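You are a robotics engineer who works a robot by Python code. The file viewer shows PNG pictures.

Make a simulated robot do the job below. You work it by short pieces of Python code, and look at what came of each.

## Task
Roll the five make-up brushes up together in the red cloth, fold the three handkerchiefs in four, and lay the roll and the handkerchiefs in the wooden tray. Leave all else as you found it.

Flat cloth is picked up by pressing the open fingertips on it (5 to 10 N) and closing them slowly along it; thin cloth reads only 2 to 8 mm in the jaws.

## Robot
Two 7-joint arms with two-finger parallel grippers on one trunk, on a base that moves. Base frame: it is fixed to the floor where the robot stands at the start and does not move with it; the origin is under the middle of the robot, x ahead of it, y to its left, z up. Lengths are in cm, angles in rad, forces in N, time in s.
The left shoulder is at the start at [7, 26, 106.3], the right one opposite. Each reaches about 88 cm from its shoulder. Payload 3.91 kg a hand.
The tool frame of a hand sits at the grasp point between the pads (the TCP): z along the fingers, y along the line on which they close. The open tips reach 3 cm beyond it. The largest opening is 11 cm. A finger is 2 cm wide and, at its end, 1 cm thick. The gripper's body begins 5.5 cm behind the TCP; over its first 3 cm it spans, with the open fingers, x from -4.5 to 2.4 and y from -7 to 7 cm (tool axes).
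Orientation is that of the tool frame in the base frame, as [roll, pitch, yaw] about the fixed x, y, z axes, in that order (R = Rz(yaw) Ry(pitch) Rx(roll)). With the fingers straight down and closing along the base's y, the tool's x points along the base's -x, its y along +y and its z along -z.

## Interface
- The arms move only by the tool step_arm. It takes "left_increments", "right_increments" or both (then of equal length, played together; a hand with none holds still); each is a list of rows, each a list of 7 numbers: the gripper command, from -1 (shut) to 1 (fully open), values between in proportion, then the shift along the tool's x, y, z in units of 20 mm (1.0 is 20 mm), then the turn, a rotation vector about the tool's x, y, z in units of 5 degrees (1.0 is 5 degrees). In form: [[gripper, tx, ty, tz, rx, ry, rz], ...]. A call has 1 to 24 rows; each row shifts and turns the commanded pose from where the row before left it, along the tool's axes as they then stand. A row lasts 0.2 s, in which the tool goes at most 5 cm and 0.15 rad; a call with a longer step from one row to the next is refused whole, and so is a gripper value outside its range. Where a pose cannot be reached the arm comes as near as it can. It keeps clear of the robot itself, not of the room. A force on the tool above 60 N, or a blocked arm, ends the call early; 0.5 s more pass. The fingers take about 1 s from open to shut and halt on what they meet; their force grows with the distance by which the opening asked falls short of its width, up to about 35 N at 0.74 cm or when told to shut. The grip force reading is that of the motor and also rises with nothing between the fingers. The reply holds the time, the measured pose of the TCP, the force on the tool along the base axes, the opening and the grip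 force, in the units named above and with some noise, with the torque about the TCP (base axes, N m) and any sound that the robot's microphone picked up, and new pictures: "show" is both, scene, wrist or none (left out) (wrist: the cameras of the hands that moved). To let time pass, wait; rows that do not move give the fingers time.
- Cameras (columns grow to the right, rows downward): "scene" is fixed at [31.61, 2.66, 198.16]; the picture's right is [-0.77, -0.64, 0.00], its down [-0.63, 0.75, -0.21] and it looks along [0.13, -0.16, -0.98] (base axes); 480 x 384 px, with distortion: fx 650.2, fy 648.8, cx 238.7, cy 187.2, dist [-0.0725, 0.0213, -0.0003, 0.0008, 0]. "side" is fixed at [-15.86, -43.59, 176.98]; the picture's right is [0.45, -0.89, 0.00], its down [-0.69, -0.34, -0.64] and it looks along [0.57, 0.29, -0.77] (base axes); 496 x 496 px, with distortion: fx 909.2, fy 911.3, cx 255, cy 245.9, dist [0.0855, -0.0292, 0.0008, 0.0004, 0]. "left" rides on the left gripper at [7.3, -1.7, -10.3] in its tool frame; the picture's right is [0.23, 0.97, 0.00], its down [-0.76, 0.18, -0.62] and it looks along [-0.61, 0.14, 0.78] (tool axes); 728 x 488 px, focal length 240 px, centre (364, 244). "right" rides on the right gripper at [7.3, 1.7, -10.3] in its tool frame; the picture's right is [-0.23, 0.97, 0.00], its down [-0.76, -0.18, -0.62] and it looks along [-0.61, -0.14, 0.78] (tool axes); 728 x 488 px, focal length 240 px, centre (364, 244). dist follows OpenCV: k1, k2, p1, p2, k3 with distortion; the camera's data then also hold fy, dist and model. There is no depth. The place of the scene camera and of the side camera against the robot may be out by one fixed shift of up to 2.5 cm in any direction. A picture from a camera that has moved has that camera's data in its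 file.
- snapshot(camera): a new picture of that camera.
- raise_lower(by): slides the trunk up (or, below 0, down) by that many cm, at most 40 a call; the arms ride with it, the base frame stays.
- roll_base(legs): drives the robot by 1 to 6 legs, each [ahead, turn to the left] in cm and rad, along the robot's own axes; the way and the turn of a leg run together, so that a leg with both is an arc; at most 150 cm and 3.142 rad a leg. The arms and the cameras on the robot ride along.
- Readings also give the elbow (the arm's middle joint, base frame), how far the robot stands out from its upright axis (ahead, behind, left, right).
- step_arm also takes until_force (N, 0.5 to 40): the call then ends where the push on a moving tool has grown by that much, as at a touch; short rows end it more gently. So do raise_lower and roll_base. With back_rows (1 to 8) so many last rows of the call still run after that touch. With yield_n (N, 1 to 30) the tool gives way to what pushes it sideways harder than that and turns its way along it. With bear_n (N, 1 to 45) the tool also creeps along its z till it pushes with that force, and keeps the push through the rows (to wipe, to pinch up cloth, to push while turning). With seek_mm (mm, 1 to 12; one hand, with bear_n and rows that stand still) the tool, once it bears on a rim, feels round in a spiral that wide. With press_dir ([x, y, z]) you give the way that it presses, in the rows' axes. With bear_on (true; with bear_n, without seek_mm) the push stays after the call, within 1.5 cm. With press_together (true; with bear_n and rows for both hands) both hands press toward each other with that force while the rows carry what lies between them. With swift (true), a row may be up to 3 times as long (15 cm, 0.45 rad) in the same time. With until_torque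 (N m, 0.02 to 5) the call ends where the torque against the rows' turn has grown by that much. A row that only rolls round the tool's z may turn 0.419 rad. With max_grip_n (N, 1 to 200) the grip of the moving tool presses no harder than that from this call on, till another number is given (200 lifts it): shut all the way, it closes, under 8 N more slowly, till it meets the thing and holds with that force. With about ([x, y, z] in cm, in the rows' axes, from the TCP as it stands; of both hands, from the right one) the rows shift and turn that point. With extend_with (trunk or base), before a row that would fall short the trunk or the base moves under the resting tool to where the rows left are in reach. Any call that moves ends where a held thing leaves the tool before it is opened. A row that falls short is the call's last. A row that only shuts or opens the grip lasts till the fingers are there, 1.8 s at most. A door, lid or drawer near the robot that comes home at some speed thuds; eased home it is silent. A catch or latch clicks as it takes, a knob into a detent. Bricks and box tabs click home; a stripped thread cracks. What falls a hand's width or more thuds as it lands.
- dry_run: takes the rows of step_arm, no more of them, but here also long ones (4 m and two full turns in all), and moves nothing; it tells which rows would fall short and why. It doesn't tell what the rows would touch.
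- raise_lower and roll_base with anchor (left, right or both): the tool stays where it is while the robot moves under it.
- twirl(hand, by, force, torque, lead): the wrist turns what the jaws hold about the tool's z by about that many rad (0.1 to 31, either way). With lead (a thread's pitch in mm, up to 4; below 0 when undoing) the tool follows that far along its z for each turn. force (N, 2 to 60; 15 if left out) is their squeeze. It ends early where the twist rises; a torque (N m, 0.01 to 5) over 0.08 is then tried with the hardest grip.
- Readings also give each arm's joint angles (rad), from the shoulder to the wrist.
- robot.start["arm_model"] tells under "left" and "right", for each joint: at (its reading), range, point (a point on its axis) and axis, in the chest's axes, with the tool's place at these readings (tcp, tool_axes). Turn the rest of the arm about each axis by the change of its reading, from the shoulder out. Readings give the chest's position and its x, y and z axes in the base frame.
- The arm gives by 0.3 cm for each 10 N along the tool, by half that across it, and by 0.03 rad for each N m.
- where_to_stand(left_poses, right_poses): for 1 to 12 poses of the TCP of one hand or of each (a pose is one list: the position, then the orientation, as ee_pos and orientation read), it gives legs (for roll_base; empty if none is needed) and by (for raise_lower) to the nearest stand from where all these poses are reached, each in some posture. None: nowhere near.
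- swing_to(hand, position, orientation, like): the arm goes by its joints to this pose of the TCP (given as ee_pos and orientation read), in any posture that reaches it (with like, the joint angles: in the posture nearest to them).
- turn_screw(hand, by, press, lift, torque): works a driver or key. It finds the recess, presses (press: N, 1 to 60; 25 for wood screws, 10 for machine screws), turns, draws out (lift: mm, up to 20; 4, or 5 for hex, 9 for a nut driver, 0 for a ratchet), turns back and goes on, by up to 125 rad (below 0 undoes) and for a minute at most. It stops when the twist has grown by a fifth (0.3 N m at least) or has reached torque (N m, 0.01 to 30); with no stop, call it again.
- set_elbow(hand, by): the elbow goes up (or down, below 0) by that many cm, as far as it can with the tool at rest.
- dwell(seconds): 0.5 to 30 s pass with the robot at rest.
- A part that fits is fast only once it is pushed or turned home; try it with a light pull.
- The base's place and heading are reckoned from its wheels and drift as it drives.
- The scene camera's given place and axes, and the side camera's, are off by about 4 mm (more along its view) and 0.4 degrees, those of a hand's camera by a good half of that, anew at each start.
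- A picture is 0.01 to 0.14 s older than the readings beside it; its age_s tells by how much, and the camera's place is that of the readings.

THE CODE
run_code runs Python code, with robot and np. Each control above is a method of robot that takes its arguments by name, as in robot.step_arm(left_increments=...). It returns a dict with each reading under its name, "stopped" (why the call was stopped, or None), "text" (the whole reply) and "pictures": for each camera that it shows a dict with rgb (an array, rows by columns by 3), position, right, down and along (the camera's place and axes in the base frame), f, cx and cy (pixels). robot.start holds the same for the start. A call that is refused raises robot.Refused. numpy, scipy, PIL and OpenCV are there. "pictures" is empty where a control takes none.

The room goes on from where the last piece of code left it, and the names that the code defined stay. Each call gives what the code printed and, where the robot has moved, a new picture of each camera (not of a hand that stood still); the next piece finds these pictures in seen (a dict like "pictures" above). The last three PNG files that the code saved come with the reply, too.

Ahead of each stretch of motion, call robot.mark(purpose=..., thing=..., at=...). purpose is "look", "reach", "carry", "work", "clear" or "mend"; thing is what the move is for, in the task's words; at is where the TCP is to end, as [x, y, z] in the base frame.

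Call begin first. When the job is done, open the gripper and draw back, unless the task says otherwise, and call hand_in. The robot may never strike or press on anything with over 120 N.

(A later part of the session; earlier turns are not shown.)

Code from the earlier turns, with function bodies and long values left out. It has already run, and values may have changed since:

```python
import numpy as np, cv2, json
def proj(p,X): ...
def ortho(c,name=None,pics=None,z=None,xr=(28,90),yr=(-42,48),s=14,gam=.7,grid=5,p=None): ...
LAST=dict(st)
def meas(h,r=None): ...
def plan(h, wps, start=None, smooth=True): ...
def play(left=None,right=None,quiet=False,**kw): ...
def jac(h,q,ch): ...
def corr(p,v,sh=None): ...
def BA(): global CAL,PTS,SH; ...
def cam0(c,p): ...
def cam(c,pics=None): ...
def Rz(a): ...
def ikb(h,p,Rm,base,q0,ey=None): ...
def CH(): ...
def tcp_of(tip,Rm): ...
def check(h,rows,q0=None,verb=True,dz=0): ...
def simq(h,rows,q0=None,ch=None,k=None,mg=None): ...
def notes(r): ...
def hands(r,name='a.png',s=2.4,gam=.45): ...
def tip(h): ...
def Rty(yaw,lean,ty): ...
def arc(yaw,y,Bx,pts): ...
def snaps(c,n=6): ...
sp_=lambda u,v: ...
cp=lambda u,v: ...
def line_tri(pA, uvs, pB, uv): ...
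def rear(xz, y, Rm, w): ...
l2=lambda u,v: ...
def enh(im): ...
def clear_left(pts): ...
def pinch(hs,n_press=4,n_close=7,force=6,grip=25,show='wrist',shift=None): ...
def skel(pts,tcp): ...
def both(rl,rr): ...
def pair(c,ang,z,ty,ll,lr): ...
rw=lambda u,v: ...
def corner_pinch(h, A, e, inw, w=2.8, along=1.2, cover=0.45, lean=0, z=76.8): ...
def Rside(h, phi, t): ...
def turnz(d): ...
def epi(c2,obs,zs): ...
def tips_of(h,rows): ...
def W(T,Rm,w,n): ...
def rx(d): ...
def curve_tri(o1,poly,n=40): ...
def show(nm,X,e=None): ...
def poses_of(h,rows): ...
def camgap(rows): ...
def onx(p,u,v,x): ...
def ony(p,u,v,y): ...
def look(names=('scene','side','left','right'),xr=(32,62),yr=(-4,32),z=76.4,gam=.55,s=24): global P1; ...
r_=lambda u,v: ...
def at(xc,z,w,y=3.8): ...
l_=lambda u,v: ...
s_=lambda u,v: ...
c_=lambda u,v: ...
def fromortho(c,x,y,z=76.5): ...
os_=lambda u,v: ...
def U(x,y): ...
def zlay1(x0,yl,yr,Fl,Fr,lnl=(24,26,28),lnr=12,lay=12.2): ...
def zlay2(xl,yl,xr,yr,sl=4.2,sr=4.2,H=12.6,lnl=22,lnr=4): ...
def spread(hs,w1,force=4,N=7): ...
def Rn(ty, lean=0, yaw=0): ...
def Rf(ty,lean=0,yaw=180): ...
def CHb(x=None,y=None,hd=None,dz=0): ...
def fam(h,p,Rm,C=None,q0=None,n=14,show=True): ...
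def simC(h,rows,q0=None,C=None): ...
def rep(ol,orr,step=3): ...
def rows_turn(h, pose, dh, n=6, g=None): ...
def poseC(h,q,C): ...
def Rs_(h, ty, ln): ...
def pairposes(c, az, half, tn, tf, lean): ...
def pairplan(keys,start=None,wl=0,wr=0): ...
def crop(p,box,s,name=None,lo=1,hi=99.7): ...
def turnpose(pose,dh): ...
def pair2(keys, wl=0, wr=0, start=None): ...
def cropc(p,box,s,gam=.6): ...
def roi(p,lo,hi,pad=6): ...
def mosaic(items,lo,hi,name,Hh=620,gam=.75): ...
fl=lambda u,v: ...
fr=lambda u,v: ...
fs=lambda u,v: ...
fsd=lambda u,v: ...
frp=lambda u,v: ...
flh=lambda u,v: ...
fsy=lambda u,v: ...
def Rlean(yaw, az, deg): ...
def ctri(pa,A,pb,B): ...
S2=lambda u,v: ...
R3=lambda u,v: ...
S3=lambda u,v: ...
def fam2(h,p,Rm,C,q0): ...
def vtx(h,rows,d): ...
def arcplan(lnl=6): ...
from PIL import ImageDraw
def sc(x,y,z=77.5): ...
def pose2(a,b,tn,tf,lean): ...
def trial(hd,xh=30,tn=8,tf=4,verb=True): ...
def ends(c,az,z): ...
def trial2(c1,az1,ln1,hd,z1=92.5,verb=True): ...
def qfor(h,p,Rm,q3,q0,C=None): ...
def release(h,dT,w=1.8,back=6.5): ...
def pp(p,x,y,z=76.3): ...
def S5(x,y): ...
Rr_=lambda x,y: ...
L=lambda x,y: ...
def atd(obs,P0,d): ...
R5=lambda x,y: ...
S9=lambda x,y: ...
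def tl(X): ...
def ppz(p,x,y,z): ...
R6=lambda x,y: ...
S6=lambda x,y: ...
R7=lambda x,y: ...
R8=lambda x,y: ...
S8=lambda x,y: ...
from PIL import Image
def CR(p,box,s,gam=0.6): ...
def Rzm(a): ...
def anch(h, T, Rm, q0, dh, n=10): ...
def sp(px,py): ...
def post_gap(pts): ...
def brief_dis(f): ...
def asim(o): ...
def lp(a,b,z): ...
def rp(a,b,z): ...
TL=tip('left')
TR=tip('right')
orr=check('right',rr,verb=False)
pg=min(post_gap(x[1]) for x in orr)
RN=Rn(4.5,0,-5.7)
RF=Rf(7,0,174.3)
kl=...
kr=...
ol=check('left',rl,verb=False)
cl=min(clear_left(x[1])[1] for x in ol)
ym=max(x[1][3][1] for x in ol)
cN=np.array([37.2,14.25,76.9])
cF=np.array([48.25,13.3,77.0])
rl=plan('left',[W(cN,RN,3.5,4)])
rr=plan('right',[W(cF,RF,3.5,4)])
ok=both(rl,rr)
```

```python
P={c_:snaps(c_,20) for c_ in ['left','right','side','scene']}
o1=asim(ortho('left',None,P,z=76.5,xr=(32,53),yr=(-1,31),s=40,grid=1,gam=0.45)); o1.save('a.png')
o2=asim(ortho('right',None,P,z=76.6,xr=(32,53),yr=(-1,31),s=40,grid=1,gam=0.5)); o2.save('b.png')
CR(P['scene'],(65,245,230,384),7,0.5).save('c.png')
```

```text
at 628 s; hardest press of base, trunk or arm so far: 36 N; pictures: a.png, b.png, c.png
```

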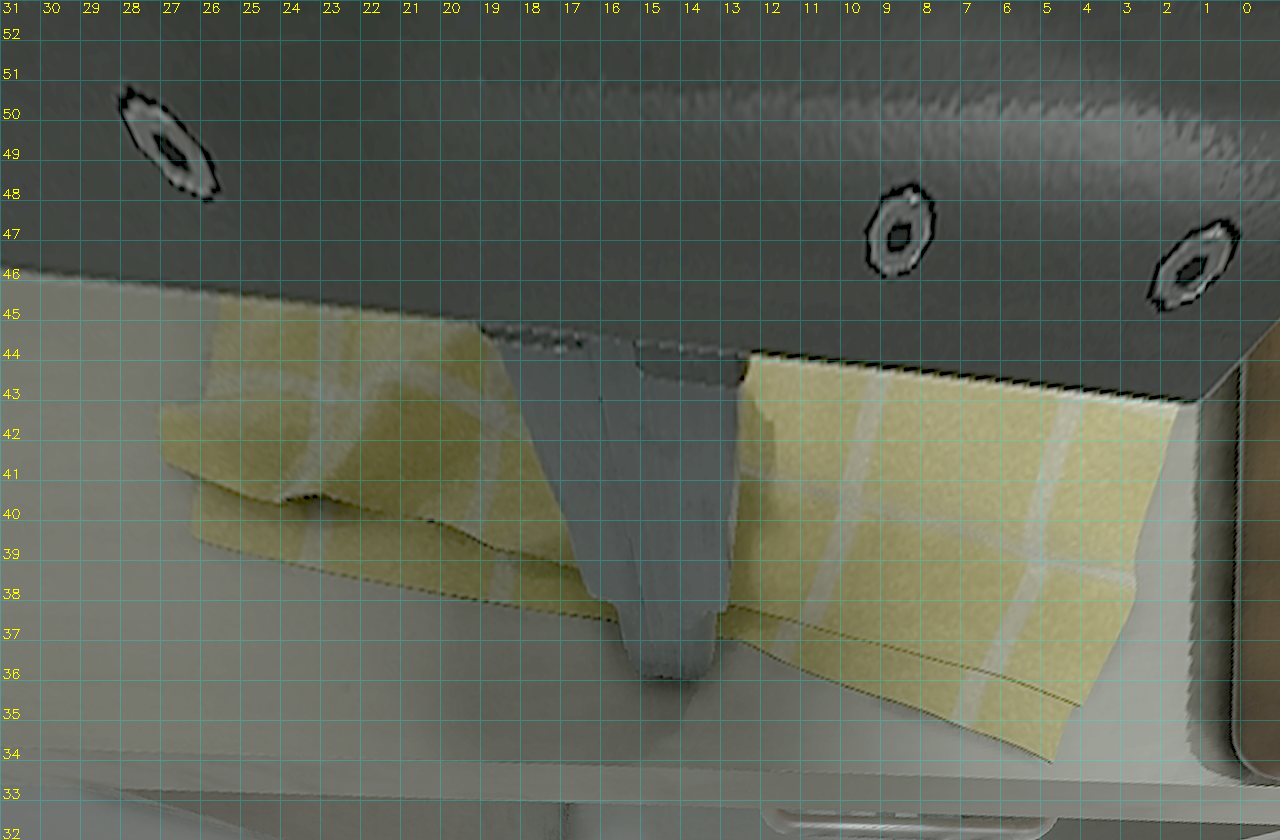

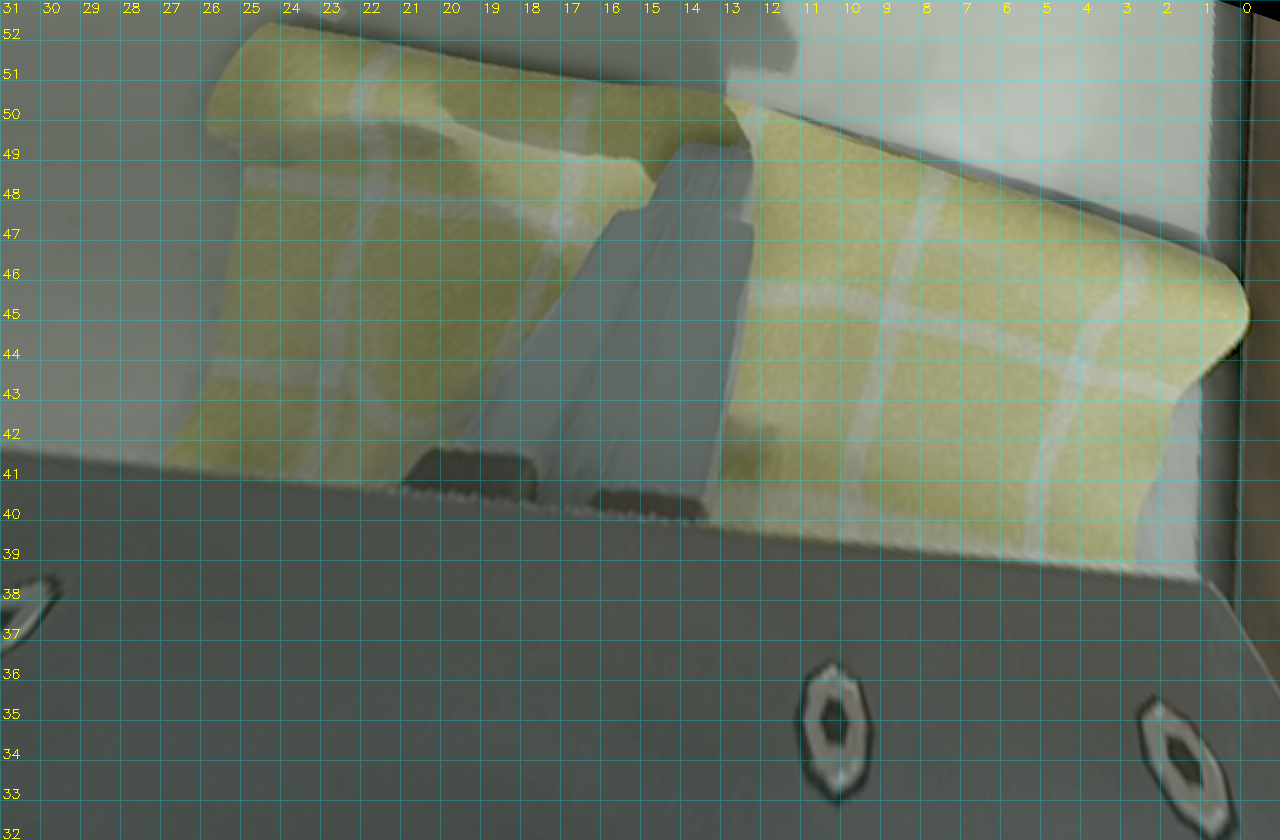

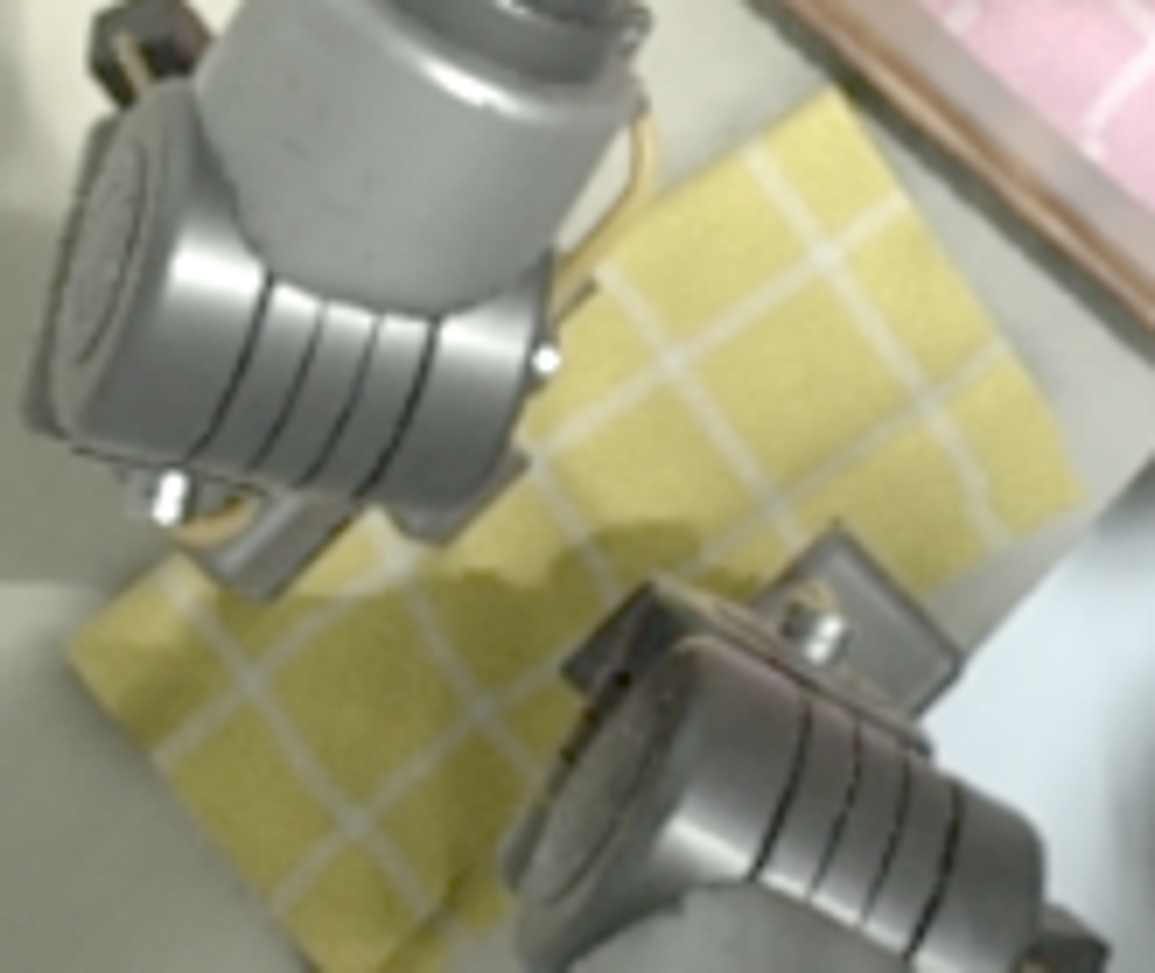

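```python
TL=tip('left');TR=tip('right')
RN=Rn(2,0,-12); RF=Rf(10,0,168)
rl=plan('left',[W(TL+np.array([-0.2,0,1.6]),Rn(4,0,-7),0.3,2),W([37.6,14.7,79.3],RN,3.6,4)])
rr=plan('right',[W(TR+np.array([0.1,0,1.8]),Rf(7.5,0,173),0.3,2),W([49.8,12.0,79.6],RF,5.0,4)])
ol=check('left',rl,verb=False); ok=both(rl,rr); print(max(x[0][6] for x in ol))
if ok:
    robot.mark(purpose='mend',thing='yellow handkerchief, middle line',at=[37.5,14.7,82.3])
    play(rl,rr)
    P={c_:snaps(c_,16) for c_ in ['left','right','side']}
    o1=asim(ortho('left',None,P,z=76.5,xr=(32,53),yr=(-1,31),s=40,grid=1,gam=0.45)); o1.save('a.png')
    o2=asim(ortho('right',None,P,z=76.6,xr=(32,53),yr=(-1,31),s=40,grid=1,gam=0.5)); o2.save('b.png')
    CR(P['left'],(290,140,450,290),7,0.45).save('c.png')
```

```text
left: end elbow [ 21.22  30.   119.94] q [ 2.19  0.05 -2.06  1.96 -0.91  0.38  2.7 ] err 0.00 elbow ymax/xmax 30.0/21.9 gaps wall/dryer [ 4.88 11.52]
right: end elbow [ 50.76 -12.33 114.86] q [ 2.04  0.08 -2.09  1.47 -1.07  0.67  0.61] err 0.00 elbow ymax/xmax -10.6/50.8
arm-arm min 13.1 end 14.6
dry: every row is in reach
2.854150940614585
left pos [37.6  14.74 82.  ] F [0.3 0.4 0. ] w 3.63 gf 0.1 elb [ 21.2  29.2 120.6] q [ 2.22  0.03 -2.11  1.96 -0.86  0.39  2.71]
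right pos [50.32 11.95 82.25] F [-0.4  0.1 -0.8] w 5.02 gf 0.1 elb [ 50.9 -12.2 114.5] q [ 2.03  0.08 -2.08  1.46 -1.07  0.68  0.61]
at 630 s; hardest press of base, trunk or arm so far: 36 N; pictures: scene, right, left, side, a.png, b.png, c.png
```

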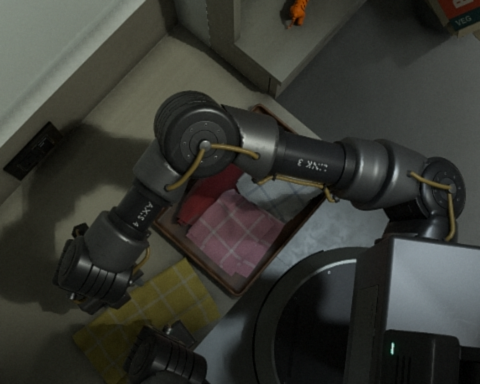

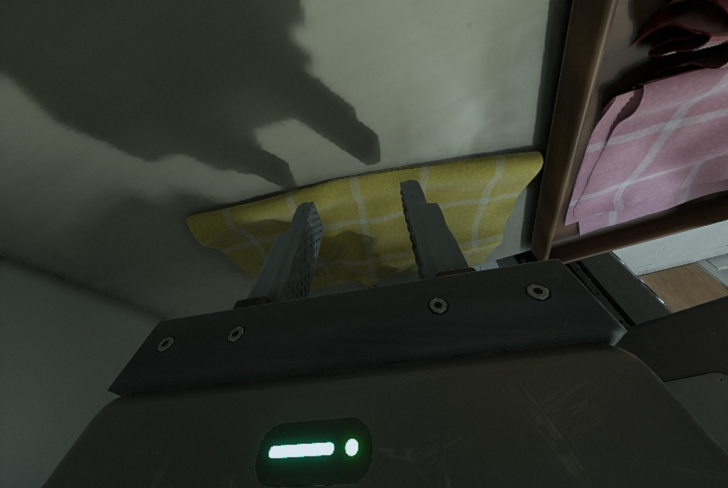

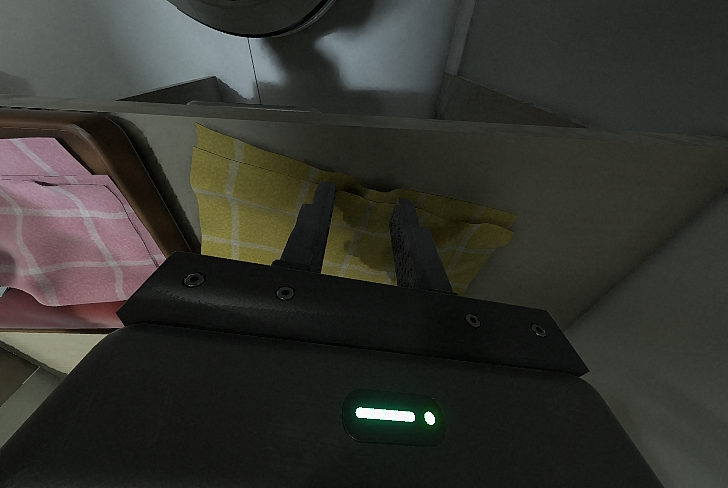

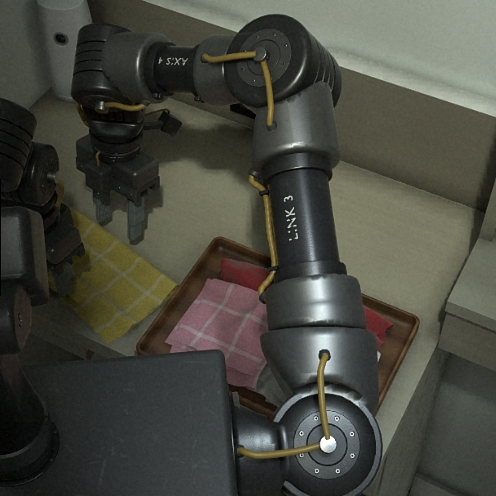

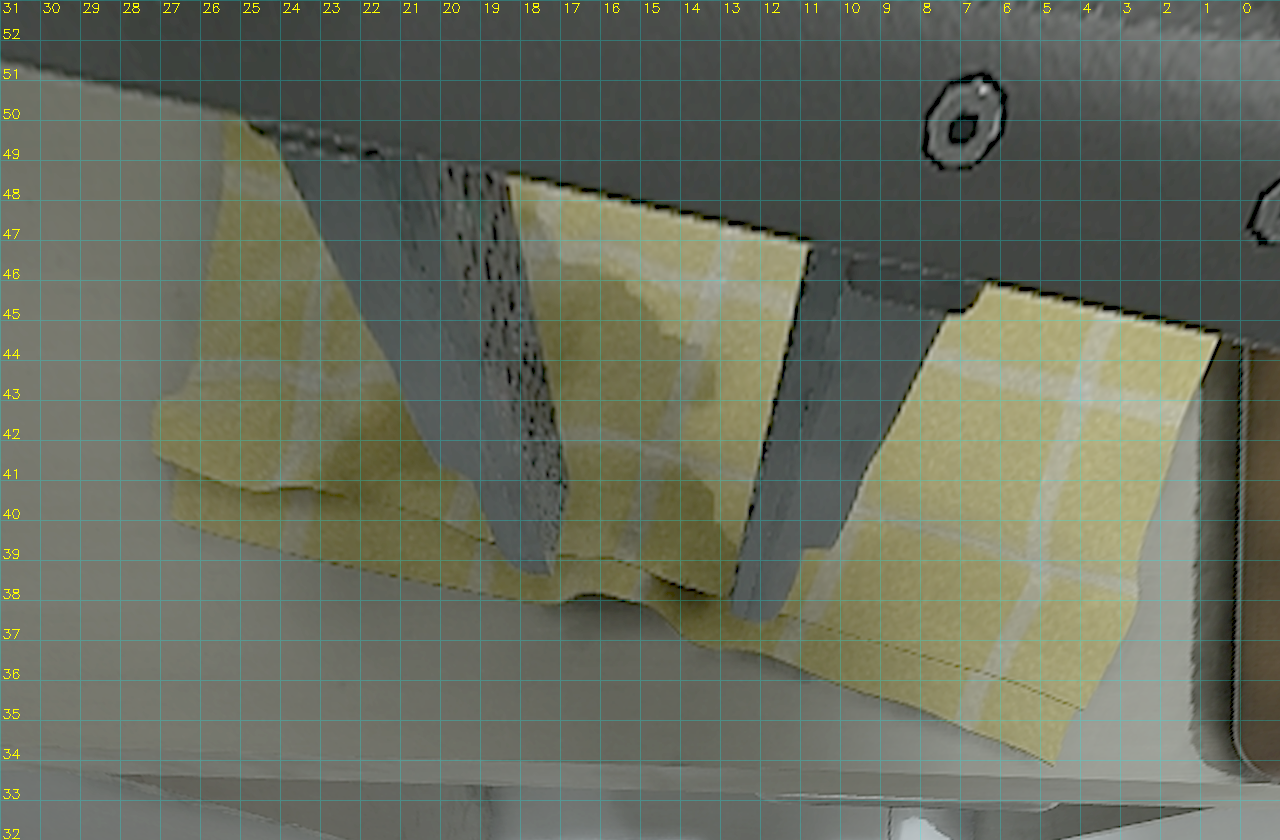

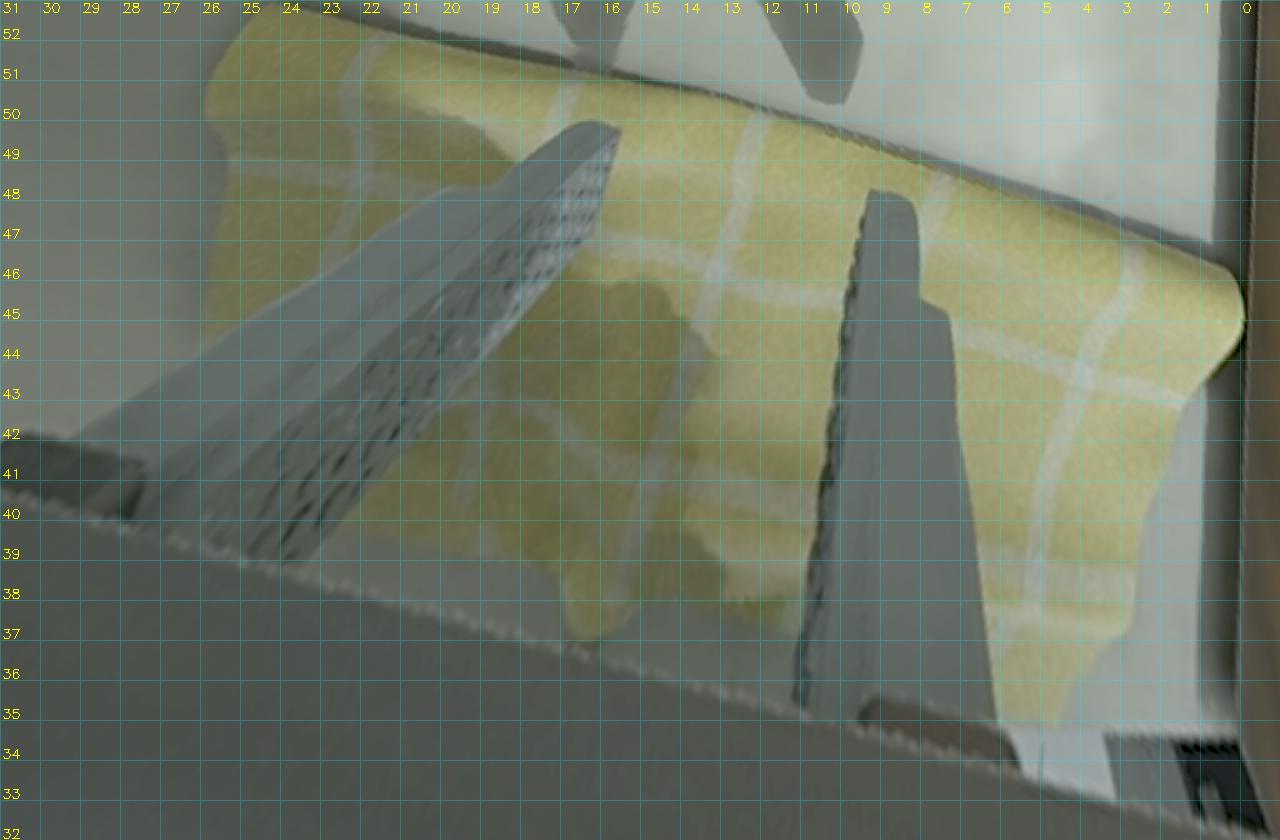

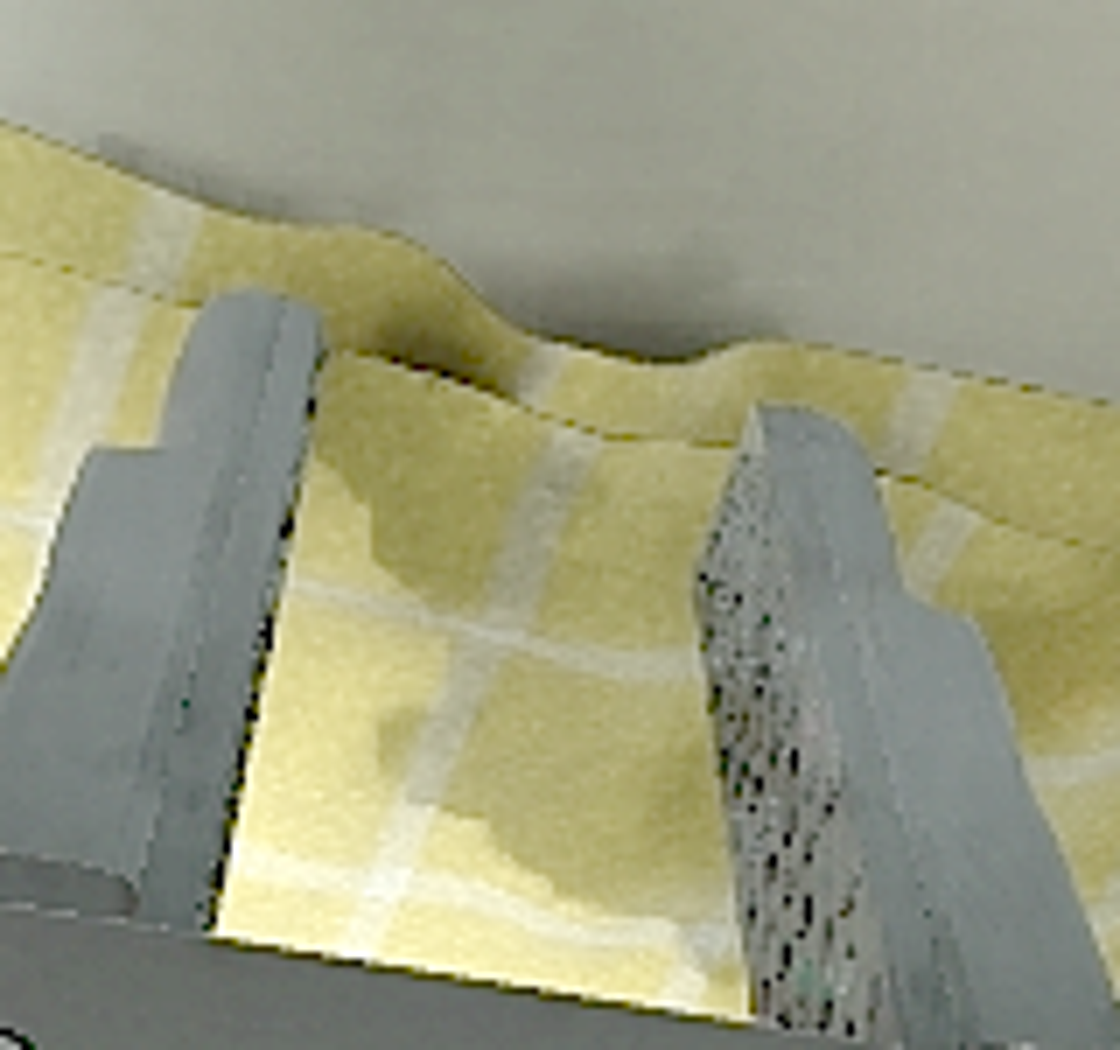

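```python
RN=Rn(1.5,0,-13); cN=np.array([38.65,15.35,77.0])
rl=plan('left',[W(cN+np.array([0,0,1.3]),RN,4.2,3),W(cN,RN,4.2,2)])
rr=plan('right',[W([50.2,12.0,79.6],Rf(11,0,166),5.0,5)])
ol=check('left',rl,verb=False); ok=both(rl,rr)
if ok:
    robot.mark(purpose='reach',thing='yellow handkerchief, near end of middle line',at=[38.6,15.35,79.3])
    play(rl,rr,quiet=True)
    r=pinch(['left'],n_press=3,n_close=9,force=6,grip=30)
    P={c_:snaps(c_,12) for c_ in ['left','right','side']}
    a=CR(P['left'],(240,130,490,290),4,0.45); b=CR(P['right'],(230,130,480,290),4,0.5)
    im=Image.new('RGB',(1000,1280)); im.paste(a,(0,0)); im.paste(b,(0,640)); im.save('a.png')
    o2=asim(ortho('right',None,P,z=76.6,xr=(32,55),yr=(-1,31),s=40,grid=1,gam=0.5)); o2.save('b.png')
```

```text
left: end elbow [ 22.39  29.66 118.76] q [ 2.16  0.02 -2.13  1.92 -0.87  0.36  2.66] err 0.00 elbow ymax/xmax 29.7/22.4 gaps wall/dryer [ 5.24 10.9 ]
right: end elbow [ 51.03 -12.27 114.47] q [ 2.03  0.08 -2.08  1.44 -1.08  0.69  0.62] err 0.00 elbow ymax/xmax -12.2/51.0
arm-arm min 13.9 end 14.2
dry: every row is in reach
left pos [38.59 15.38 79.17] F [ 0.8 -0.4  6.6] w 0.2 gf 35.1 elb [ 22.6  29.8 118.3] q [ 2.15  0.02 -2.15  1.92 -0.85  0.35  2.65]
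at 634 s; hardest press of base, trunk or arm so far: 36 N; pictures: scene, right, left, side, a.png, b.png
```

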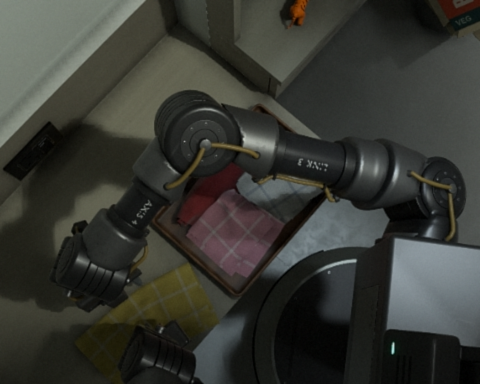

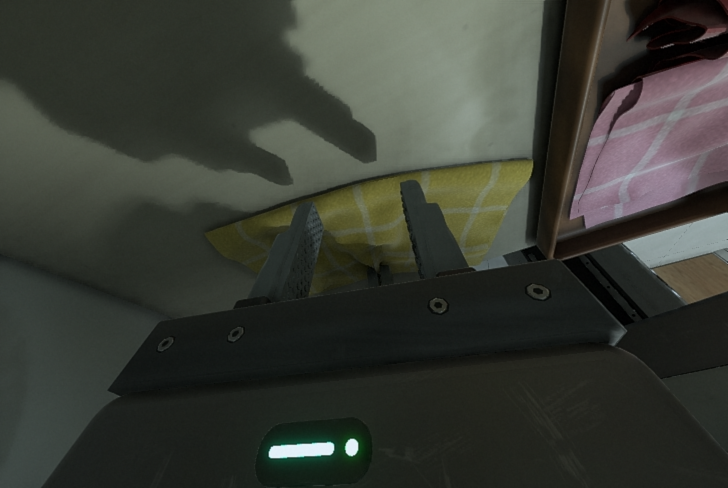

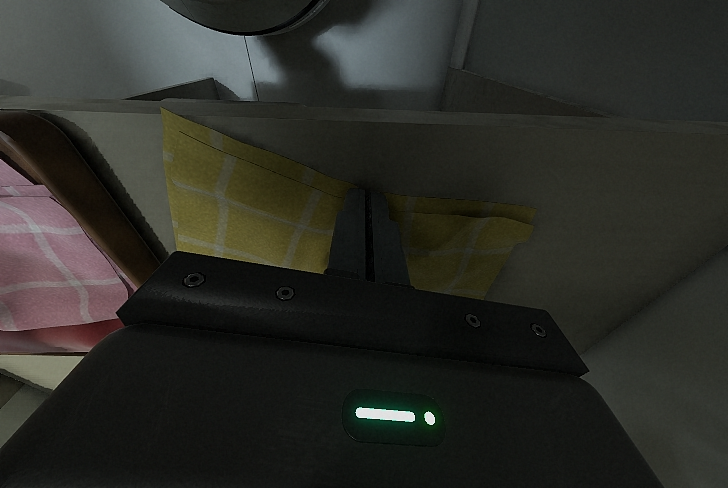

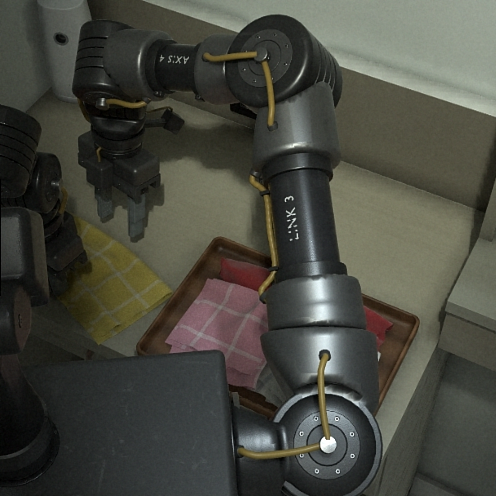

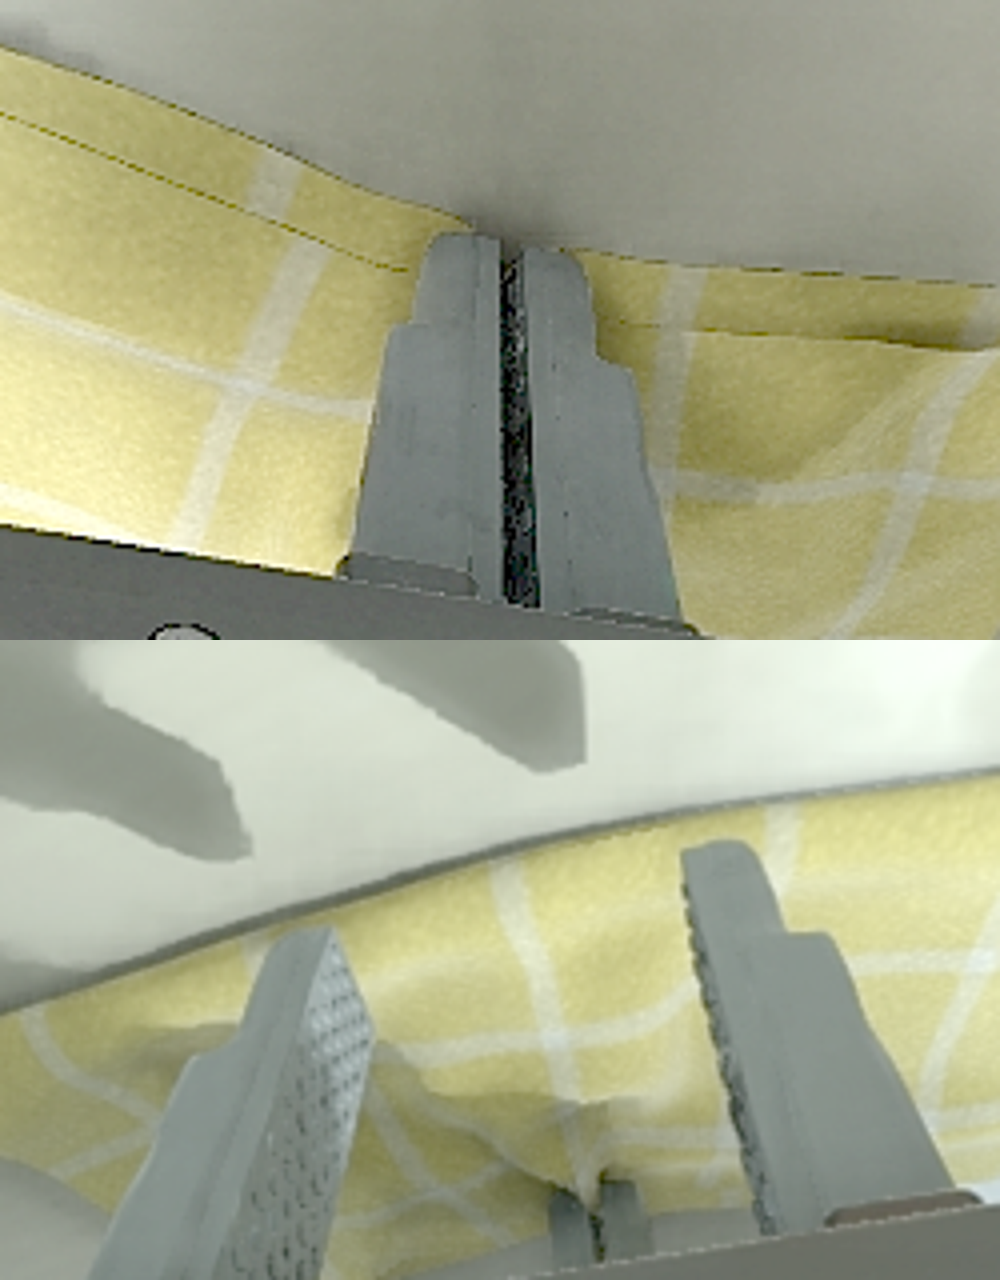

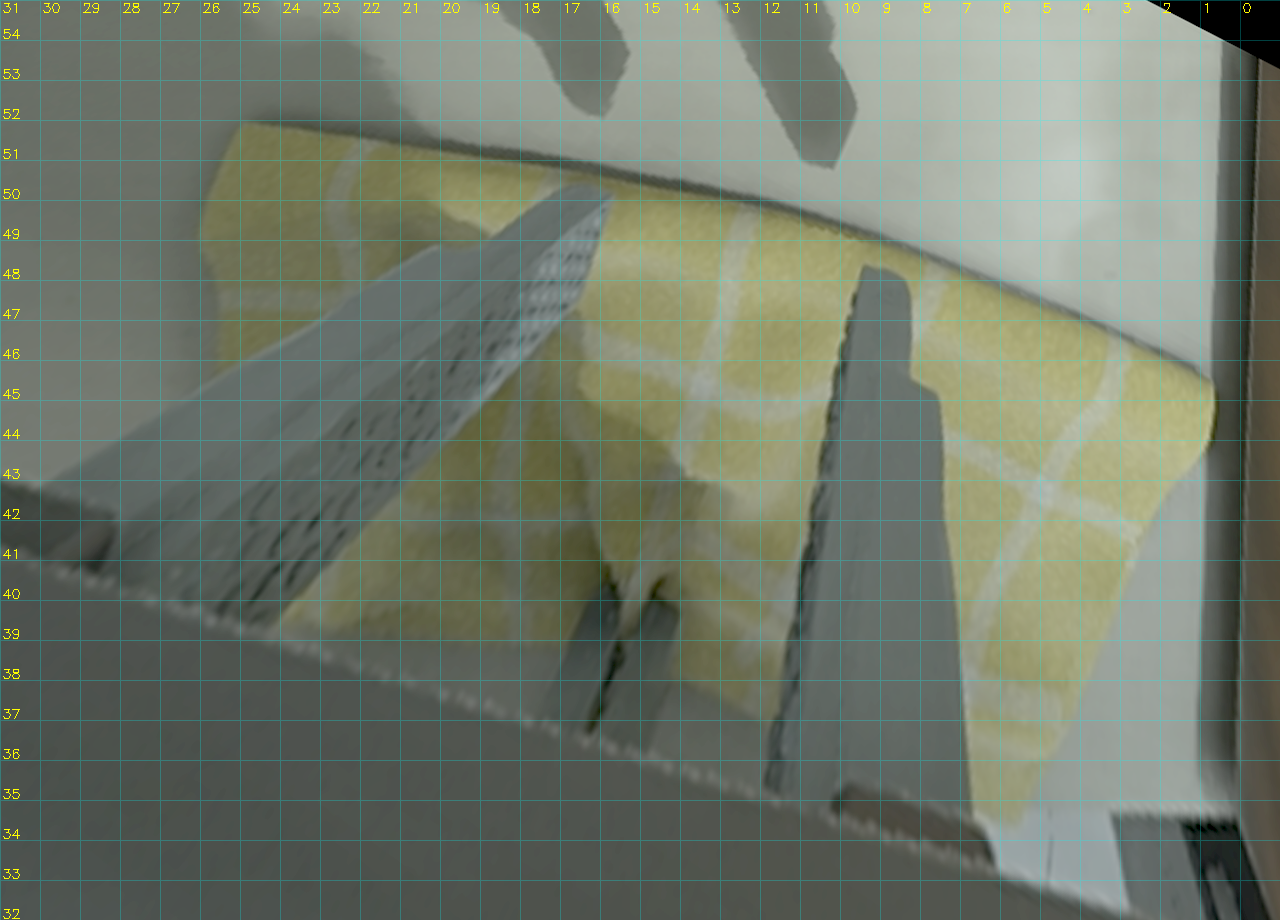

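```python
TL=tip('left')
RN=Rn(12,0,-14); RF=Rf(2,0,166); cF=np.array([48.85,12.75,77.3])
rl=plan('left',[W(TL+np.array([-0.15,0.03,1.0]),Rn(8,0,-13.5),0,3),W(TL+np.array([-0.2,0.05,1.5]),RN,0,3),W(TL+np.array([-0.2,0.05,1.5]),RN,0,2)])
rr=plan('right',[W([49.6,12.4,79.5],Rf(8,0,166),5.0,3),W(cF+np.array([0,0,1.6]),RF,5.0,3),W(cF+np.array([0,0,1.2]),RF,5.0,2)])
ol=check('left',rl,verb=False); orr=check('right',rr,verb=False); ok=both(rl,rr); print(max(x[0][6] for x in ol),max(x[1][3][1] for x in ol)); rep(ol,orr,2)
```

```text
left: end elbow [ 20.71  31.79 119.21] q [ 2.17  0.1  -2.08  2.08 -0.86  0.12  2.72] err 0.00 elbow ymax/xmax 31.8/22.2 gaps wall/dryer [ 3.11 11.22]
right: end elbow [ 49.81 -10.97 115.07] q [ 2.05  0.04 -2.06  1.56 -1.09  0.51  0.75] err 0.00 elbow ymax/xmax -11.0/50.9
arm-arm min 13.1 end 13.1
dry: every row is in reach
2.7210463713942326 31.78866587471012
0 [ 2.15  0.04 -2.14  1.95 -0.85  0.3   2.67] [ 22.  30. 118.] 0.0 | [ 2.03  0.08 -2.08  1.46 -1.08  0.67  0.64] [ 51. -12. 115.] 0.0 14.3
2 [ 2.17  0.07 -2.11  2.02 -0.85  0.21  2.7 ] [ 21.  31. 119.] 0.0 | [ 2.04  0.07 -2.07  1.48 -1.09  0.64  0.66] [ 51. -12. 115.] 0.0 14.3
4 [ 2.18  0.09 -2.1   2.07 -0.85  0.15  2.71] [ 21.  31. 119.] 0.0 | [ 2.05  0.05 -2.06  1.53 -1.09  0.56  0.72] [ 50. -11. 115.] 0.0 13.4
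6 [ 2.17  0.1  -2.09  2.08 -0.86  0.12  2.72] [ 21.  32. 119.] 0.0 | [ 2.05  0.04 -2.06  1.56 -1.09  0.52  0.75] [ 50. -11. 115.] 0.0 13.1
7 [ 2.17  0.1  -2.08  2.08 -0.86  0.12  2.72] [ 21.  32. 119.] 0.0 | [ 2.05  0.04 -2.06  1.56 -1.09  0.51  0.75] [ 50. -11. 115.] 0.0 13.1
at 634 s; hardest press of base, trunk or arm so far: 36 N; pictures: scene, side
```

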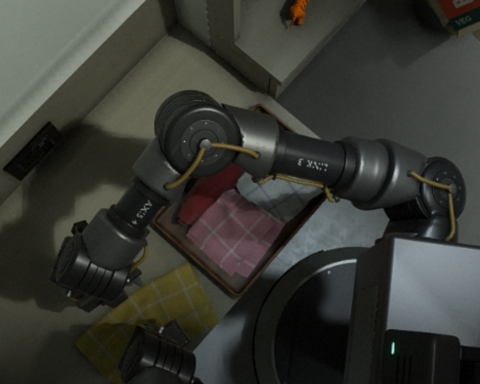

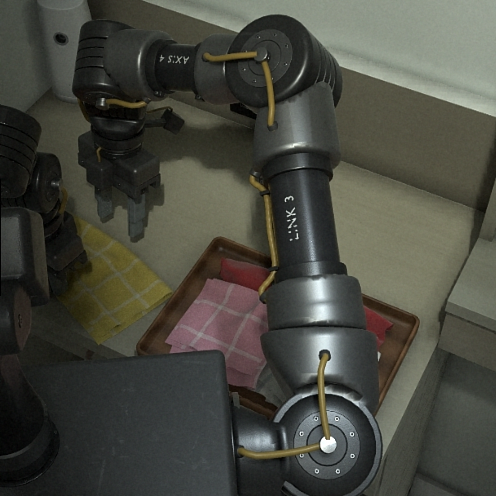

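```python
robot.mark(purpose='reach',thing='yellow handkerchief, far end of middle line',at=[48.9,12.7,79.3])
play(rl[:6],rr[:6])
P={c_:snaps(c_,12) for c_ in ['left','right','side']}
R_=P['right']
im=CR(R_,(210,120,500,290),5,0.5); d=ImageDraw.Draw(im)
p,Rm=meas('right'); T=tip('right'); w=LAST['right_width']
for sg in(1,-1):
    pts=[]
    for a,b in [(-1,0),(1,0),(1,1),(-1,1),(-1,0)]:
        X=T+Rm[:,0]*a+Rm[:,1]*sg*(w/2+b); X[2]=76.5
        u=np.ravel(proj(R_,X)); pts.append(((u[0]-210)*5,(u[1]-120)*5))
    d.line(pts,fill=(255,0,0),width=1)
im.save('a.png')
CR(P['left'],(200,110,540,290),4,0.45).save('b.png')
o2=asim(ortho('right',None,P,z=76.5,xr=(36,55),yr=(-1,31),s=40,grid=1,gam=0.5)); o2.save('c.png')
```

```text
left pos [37.77 15.43 80.38] F [ 0.6  0.3 -0.1] w 0.17 gf 35.3 elb [ 20.8  31.2 119.6] q [ 2.19  0.08 -2.11  2.09 -0.84  0.11  2.73]
right pos [49.03 12.77 81.96] F [-0.5  0.2 -0.6] w 5.02 gf 0.1 elb [ 49.8 -11.  115.2] q [ 2.05  0.04 -2.05  1.55 -1.1   0.53  0.74]
at 636 s; hardest press of base, trunk or arm so far: 36 N; pictures: scene, right, left, side, a.png, b.png, c.png
```

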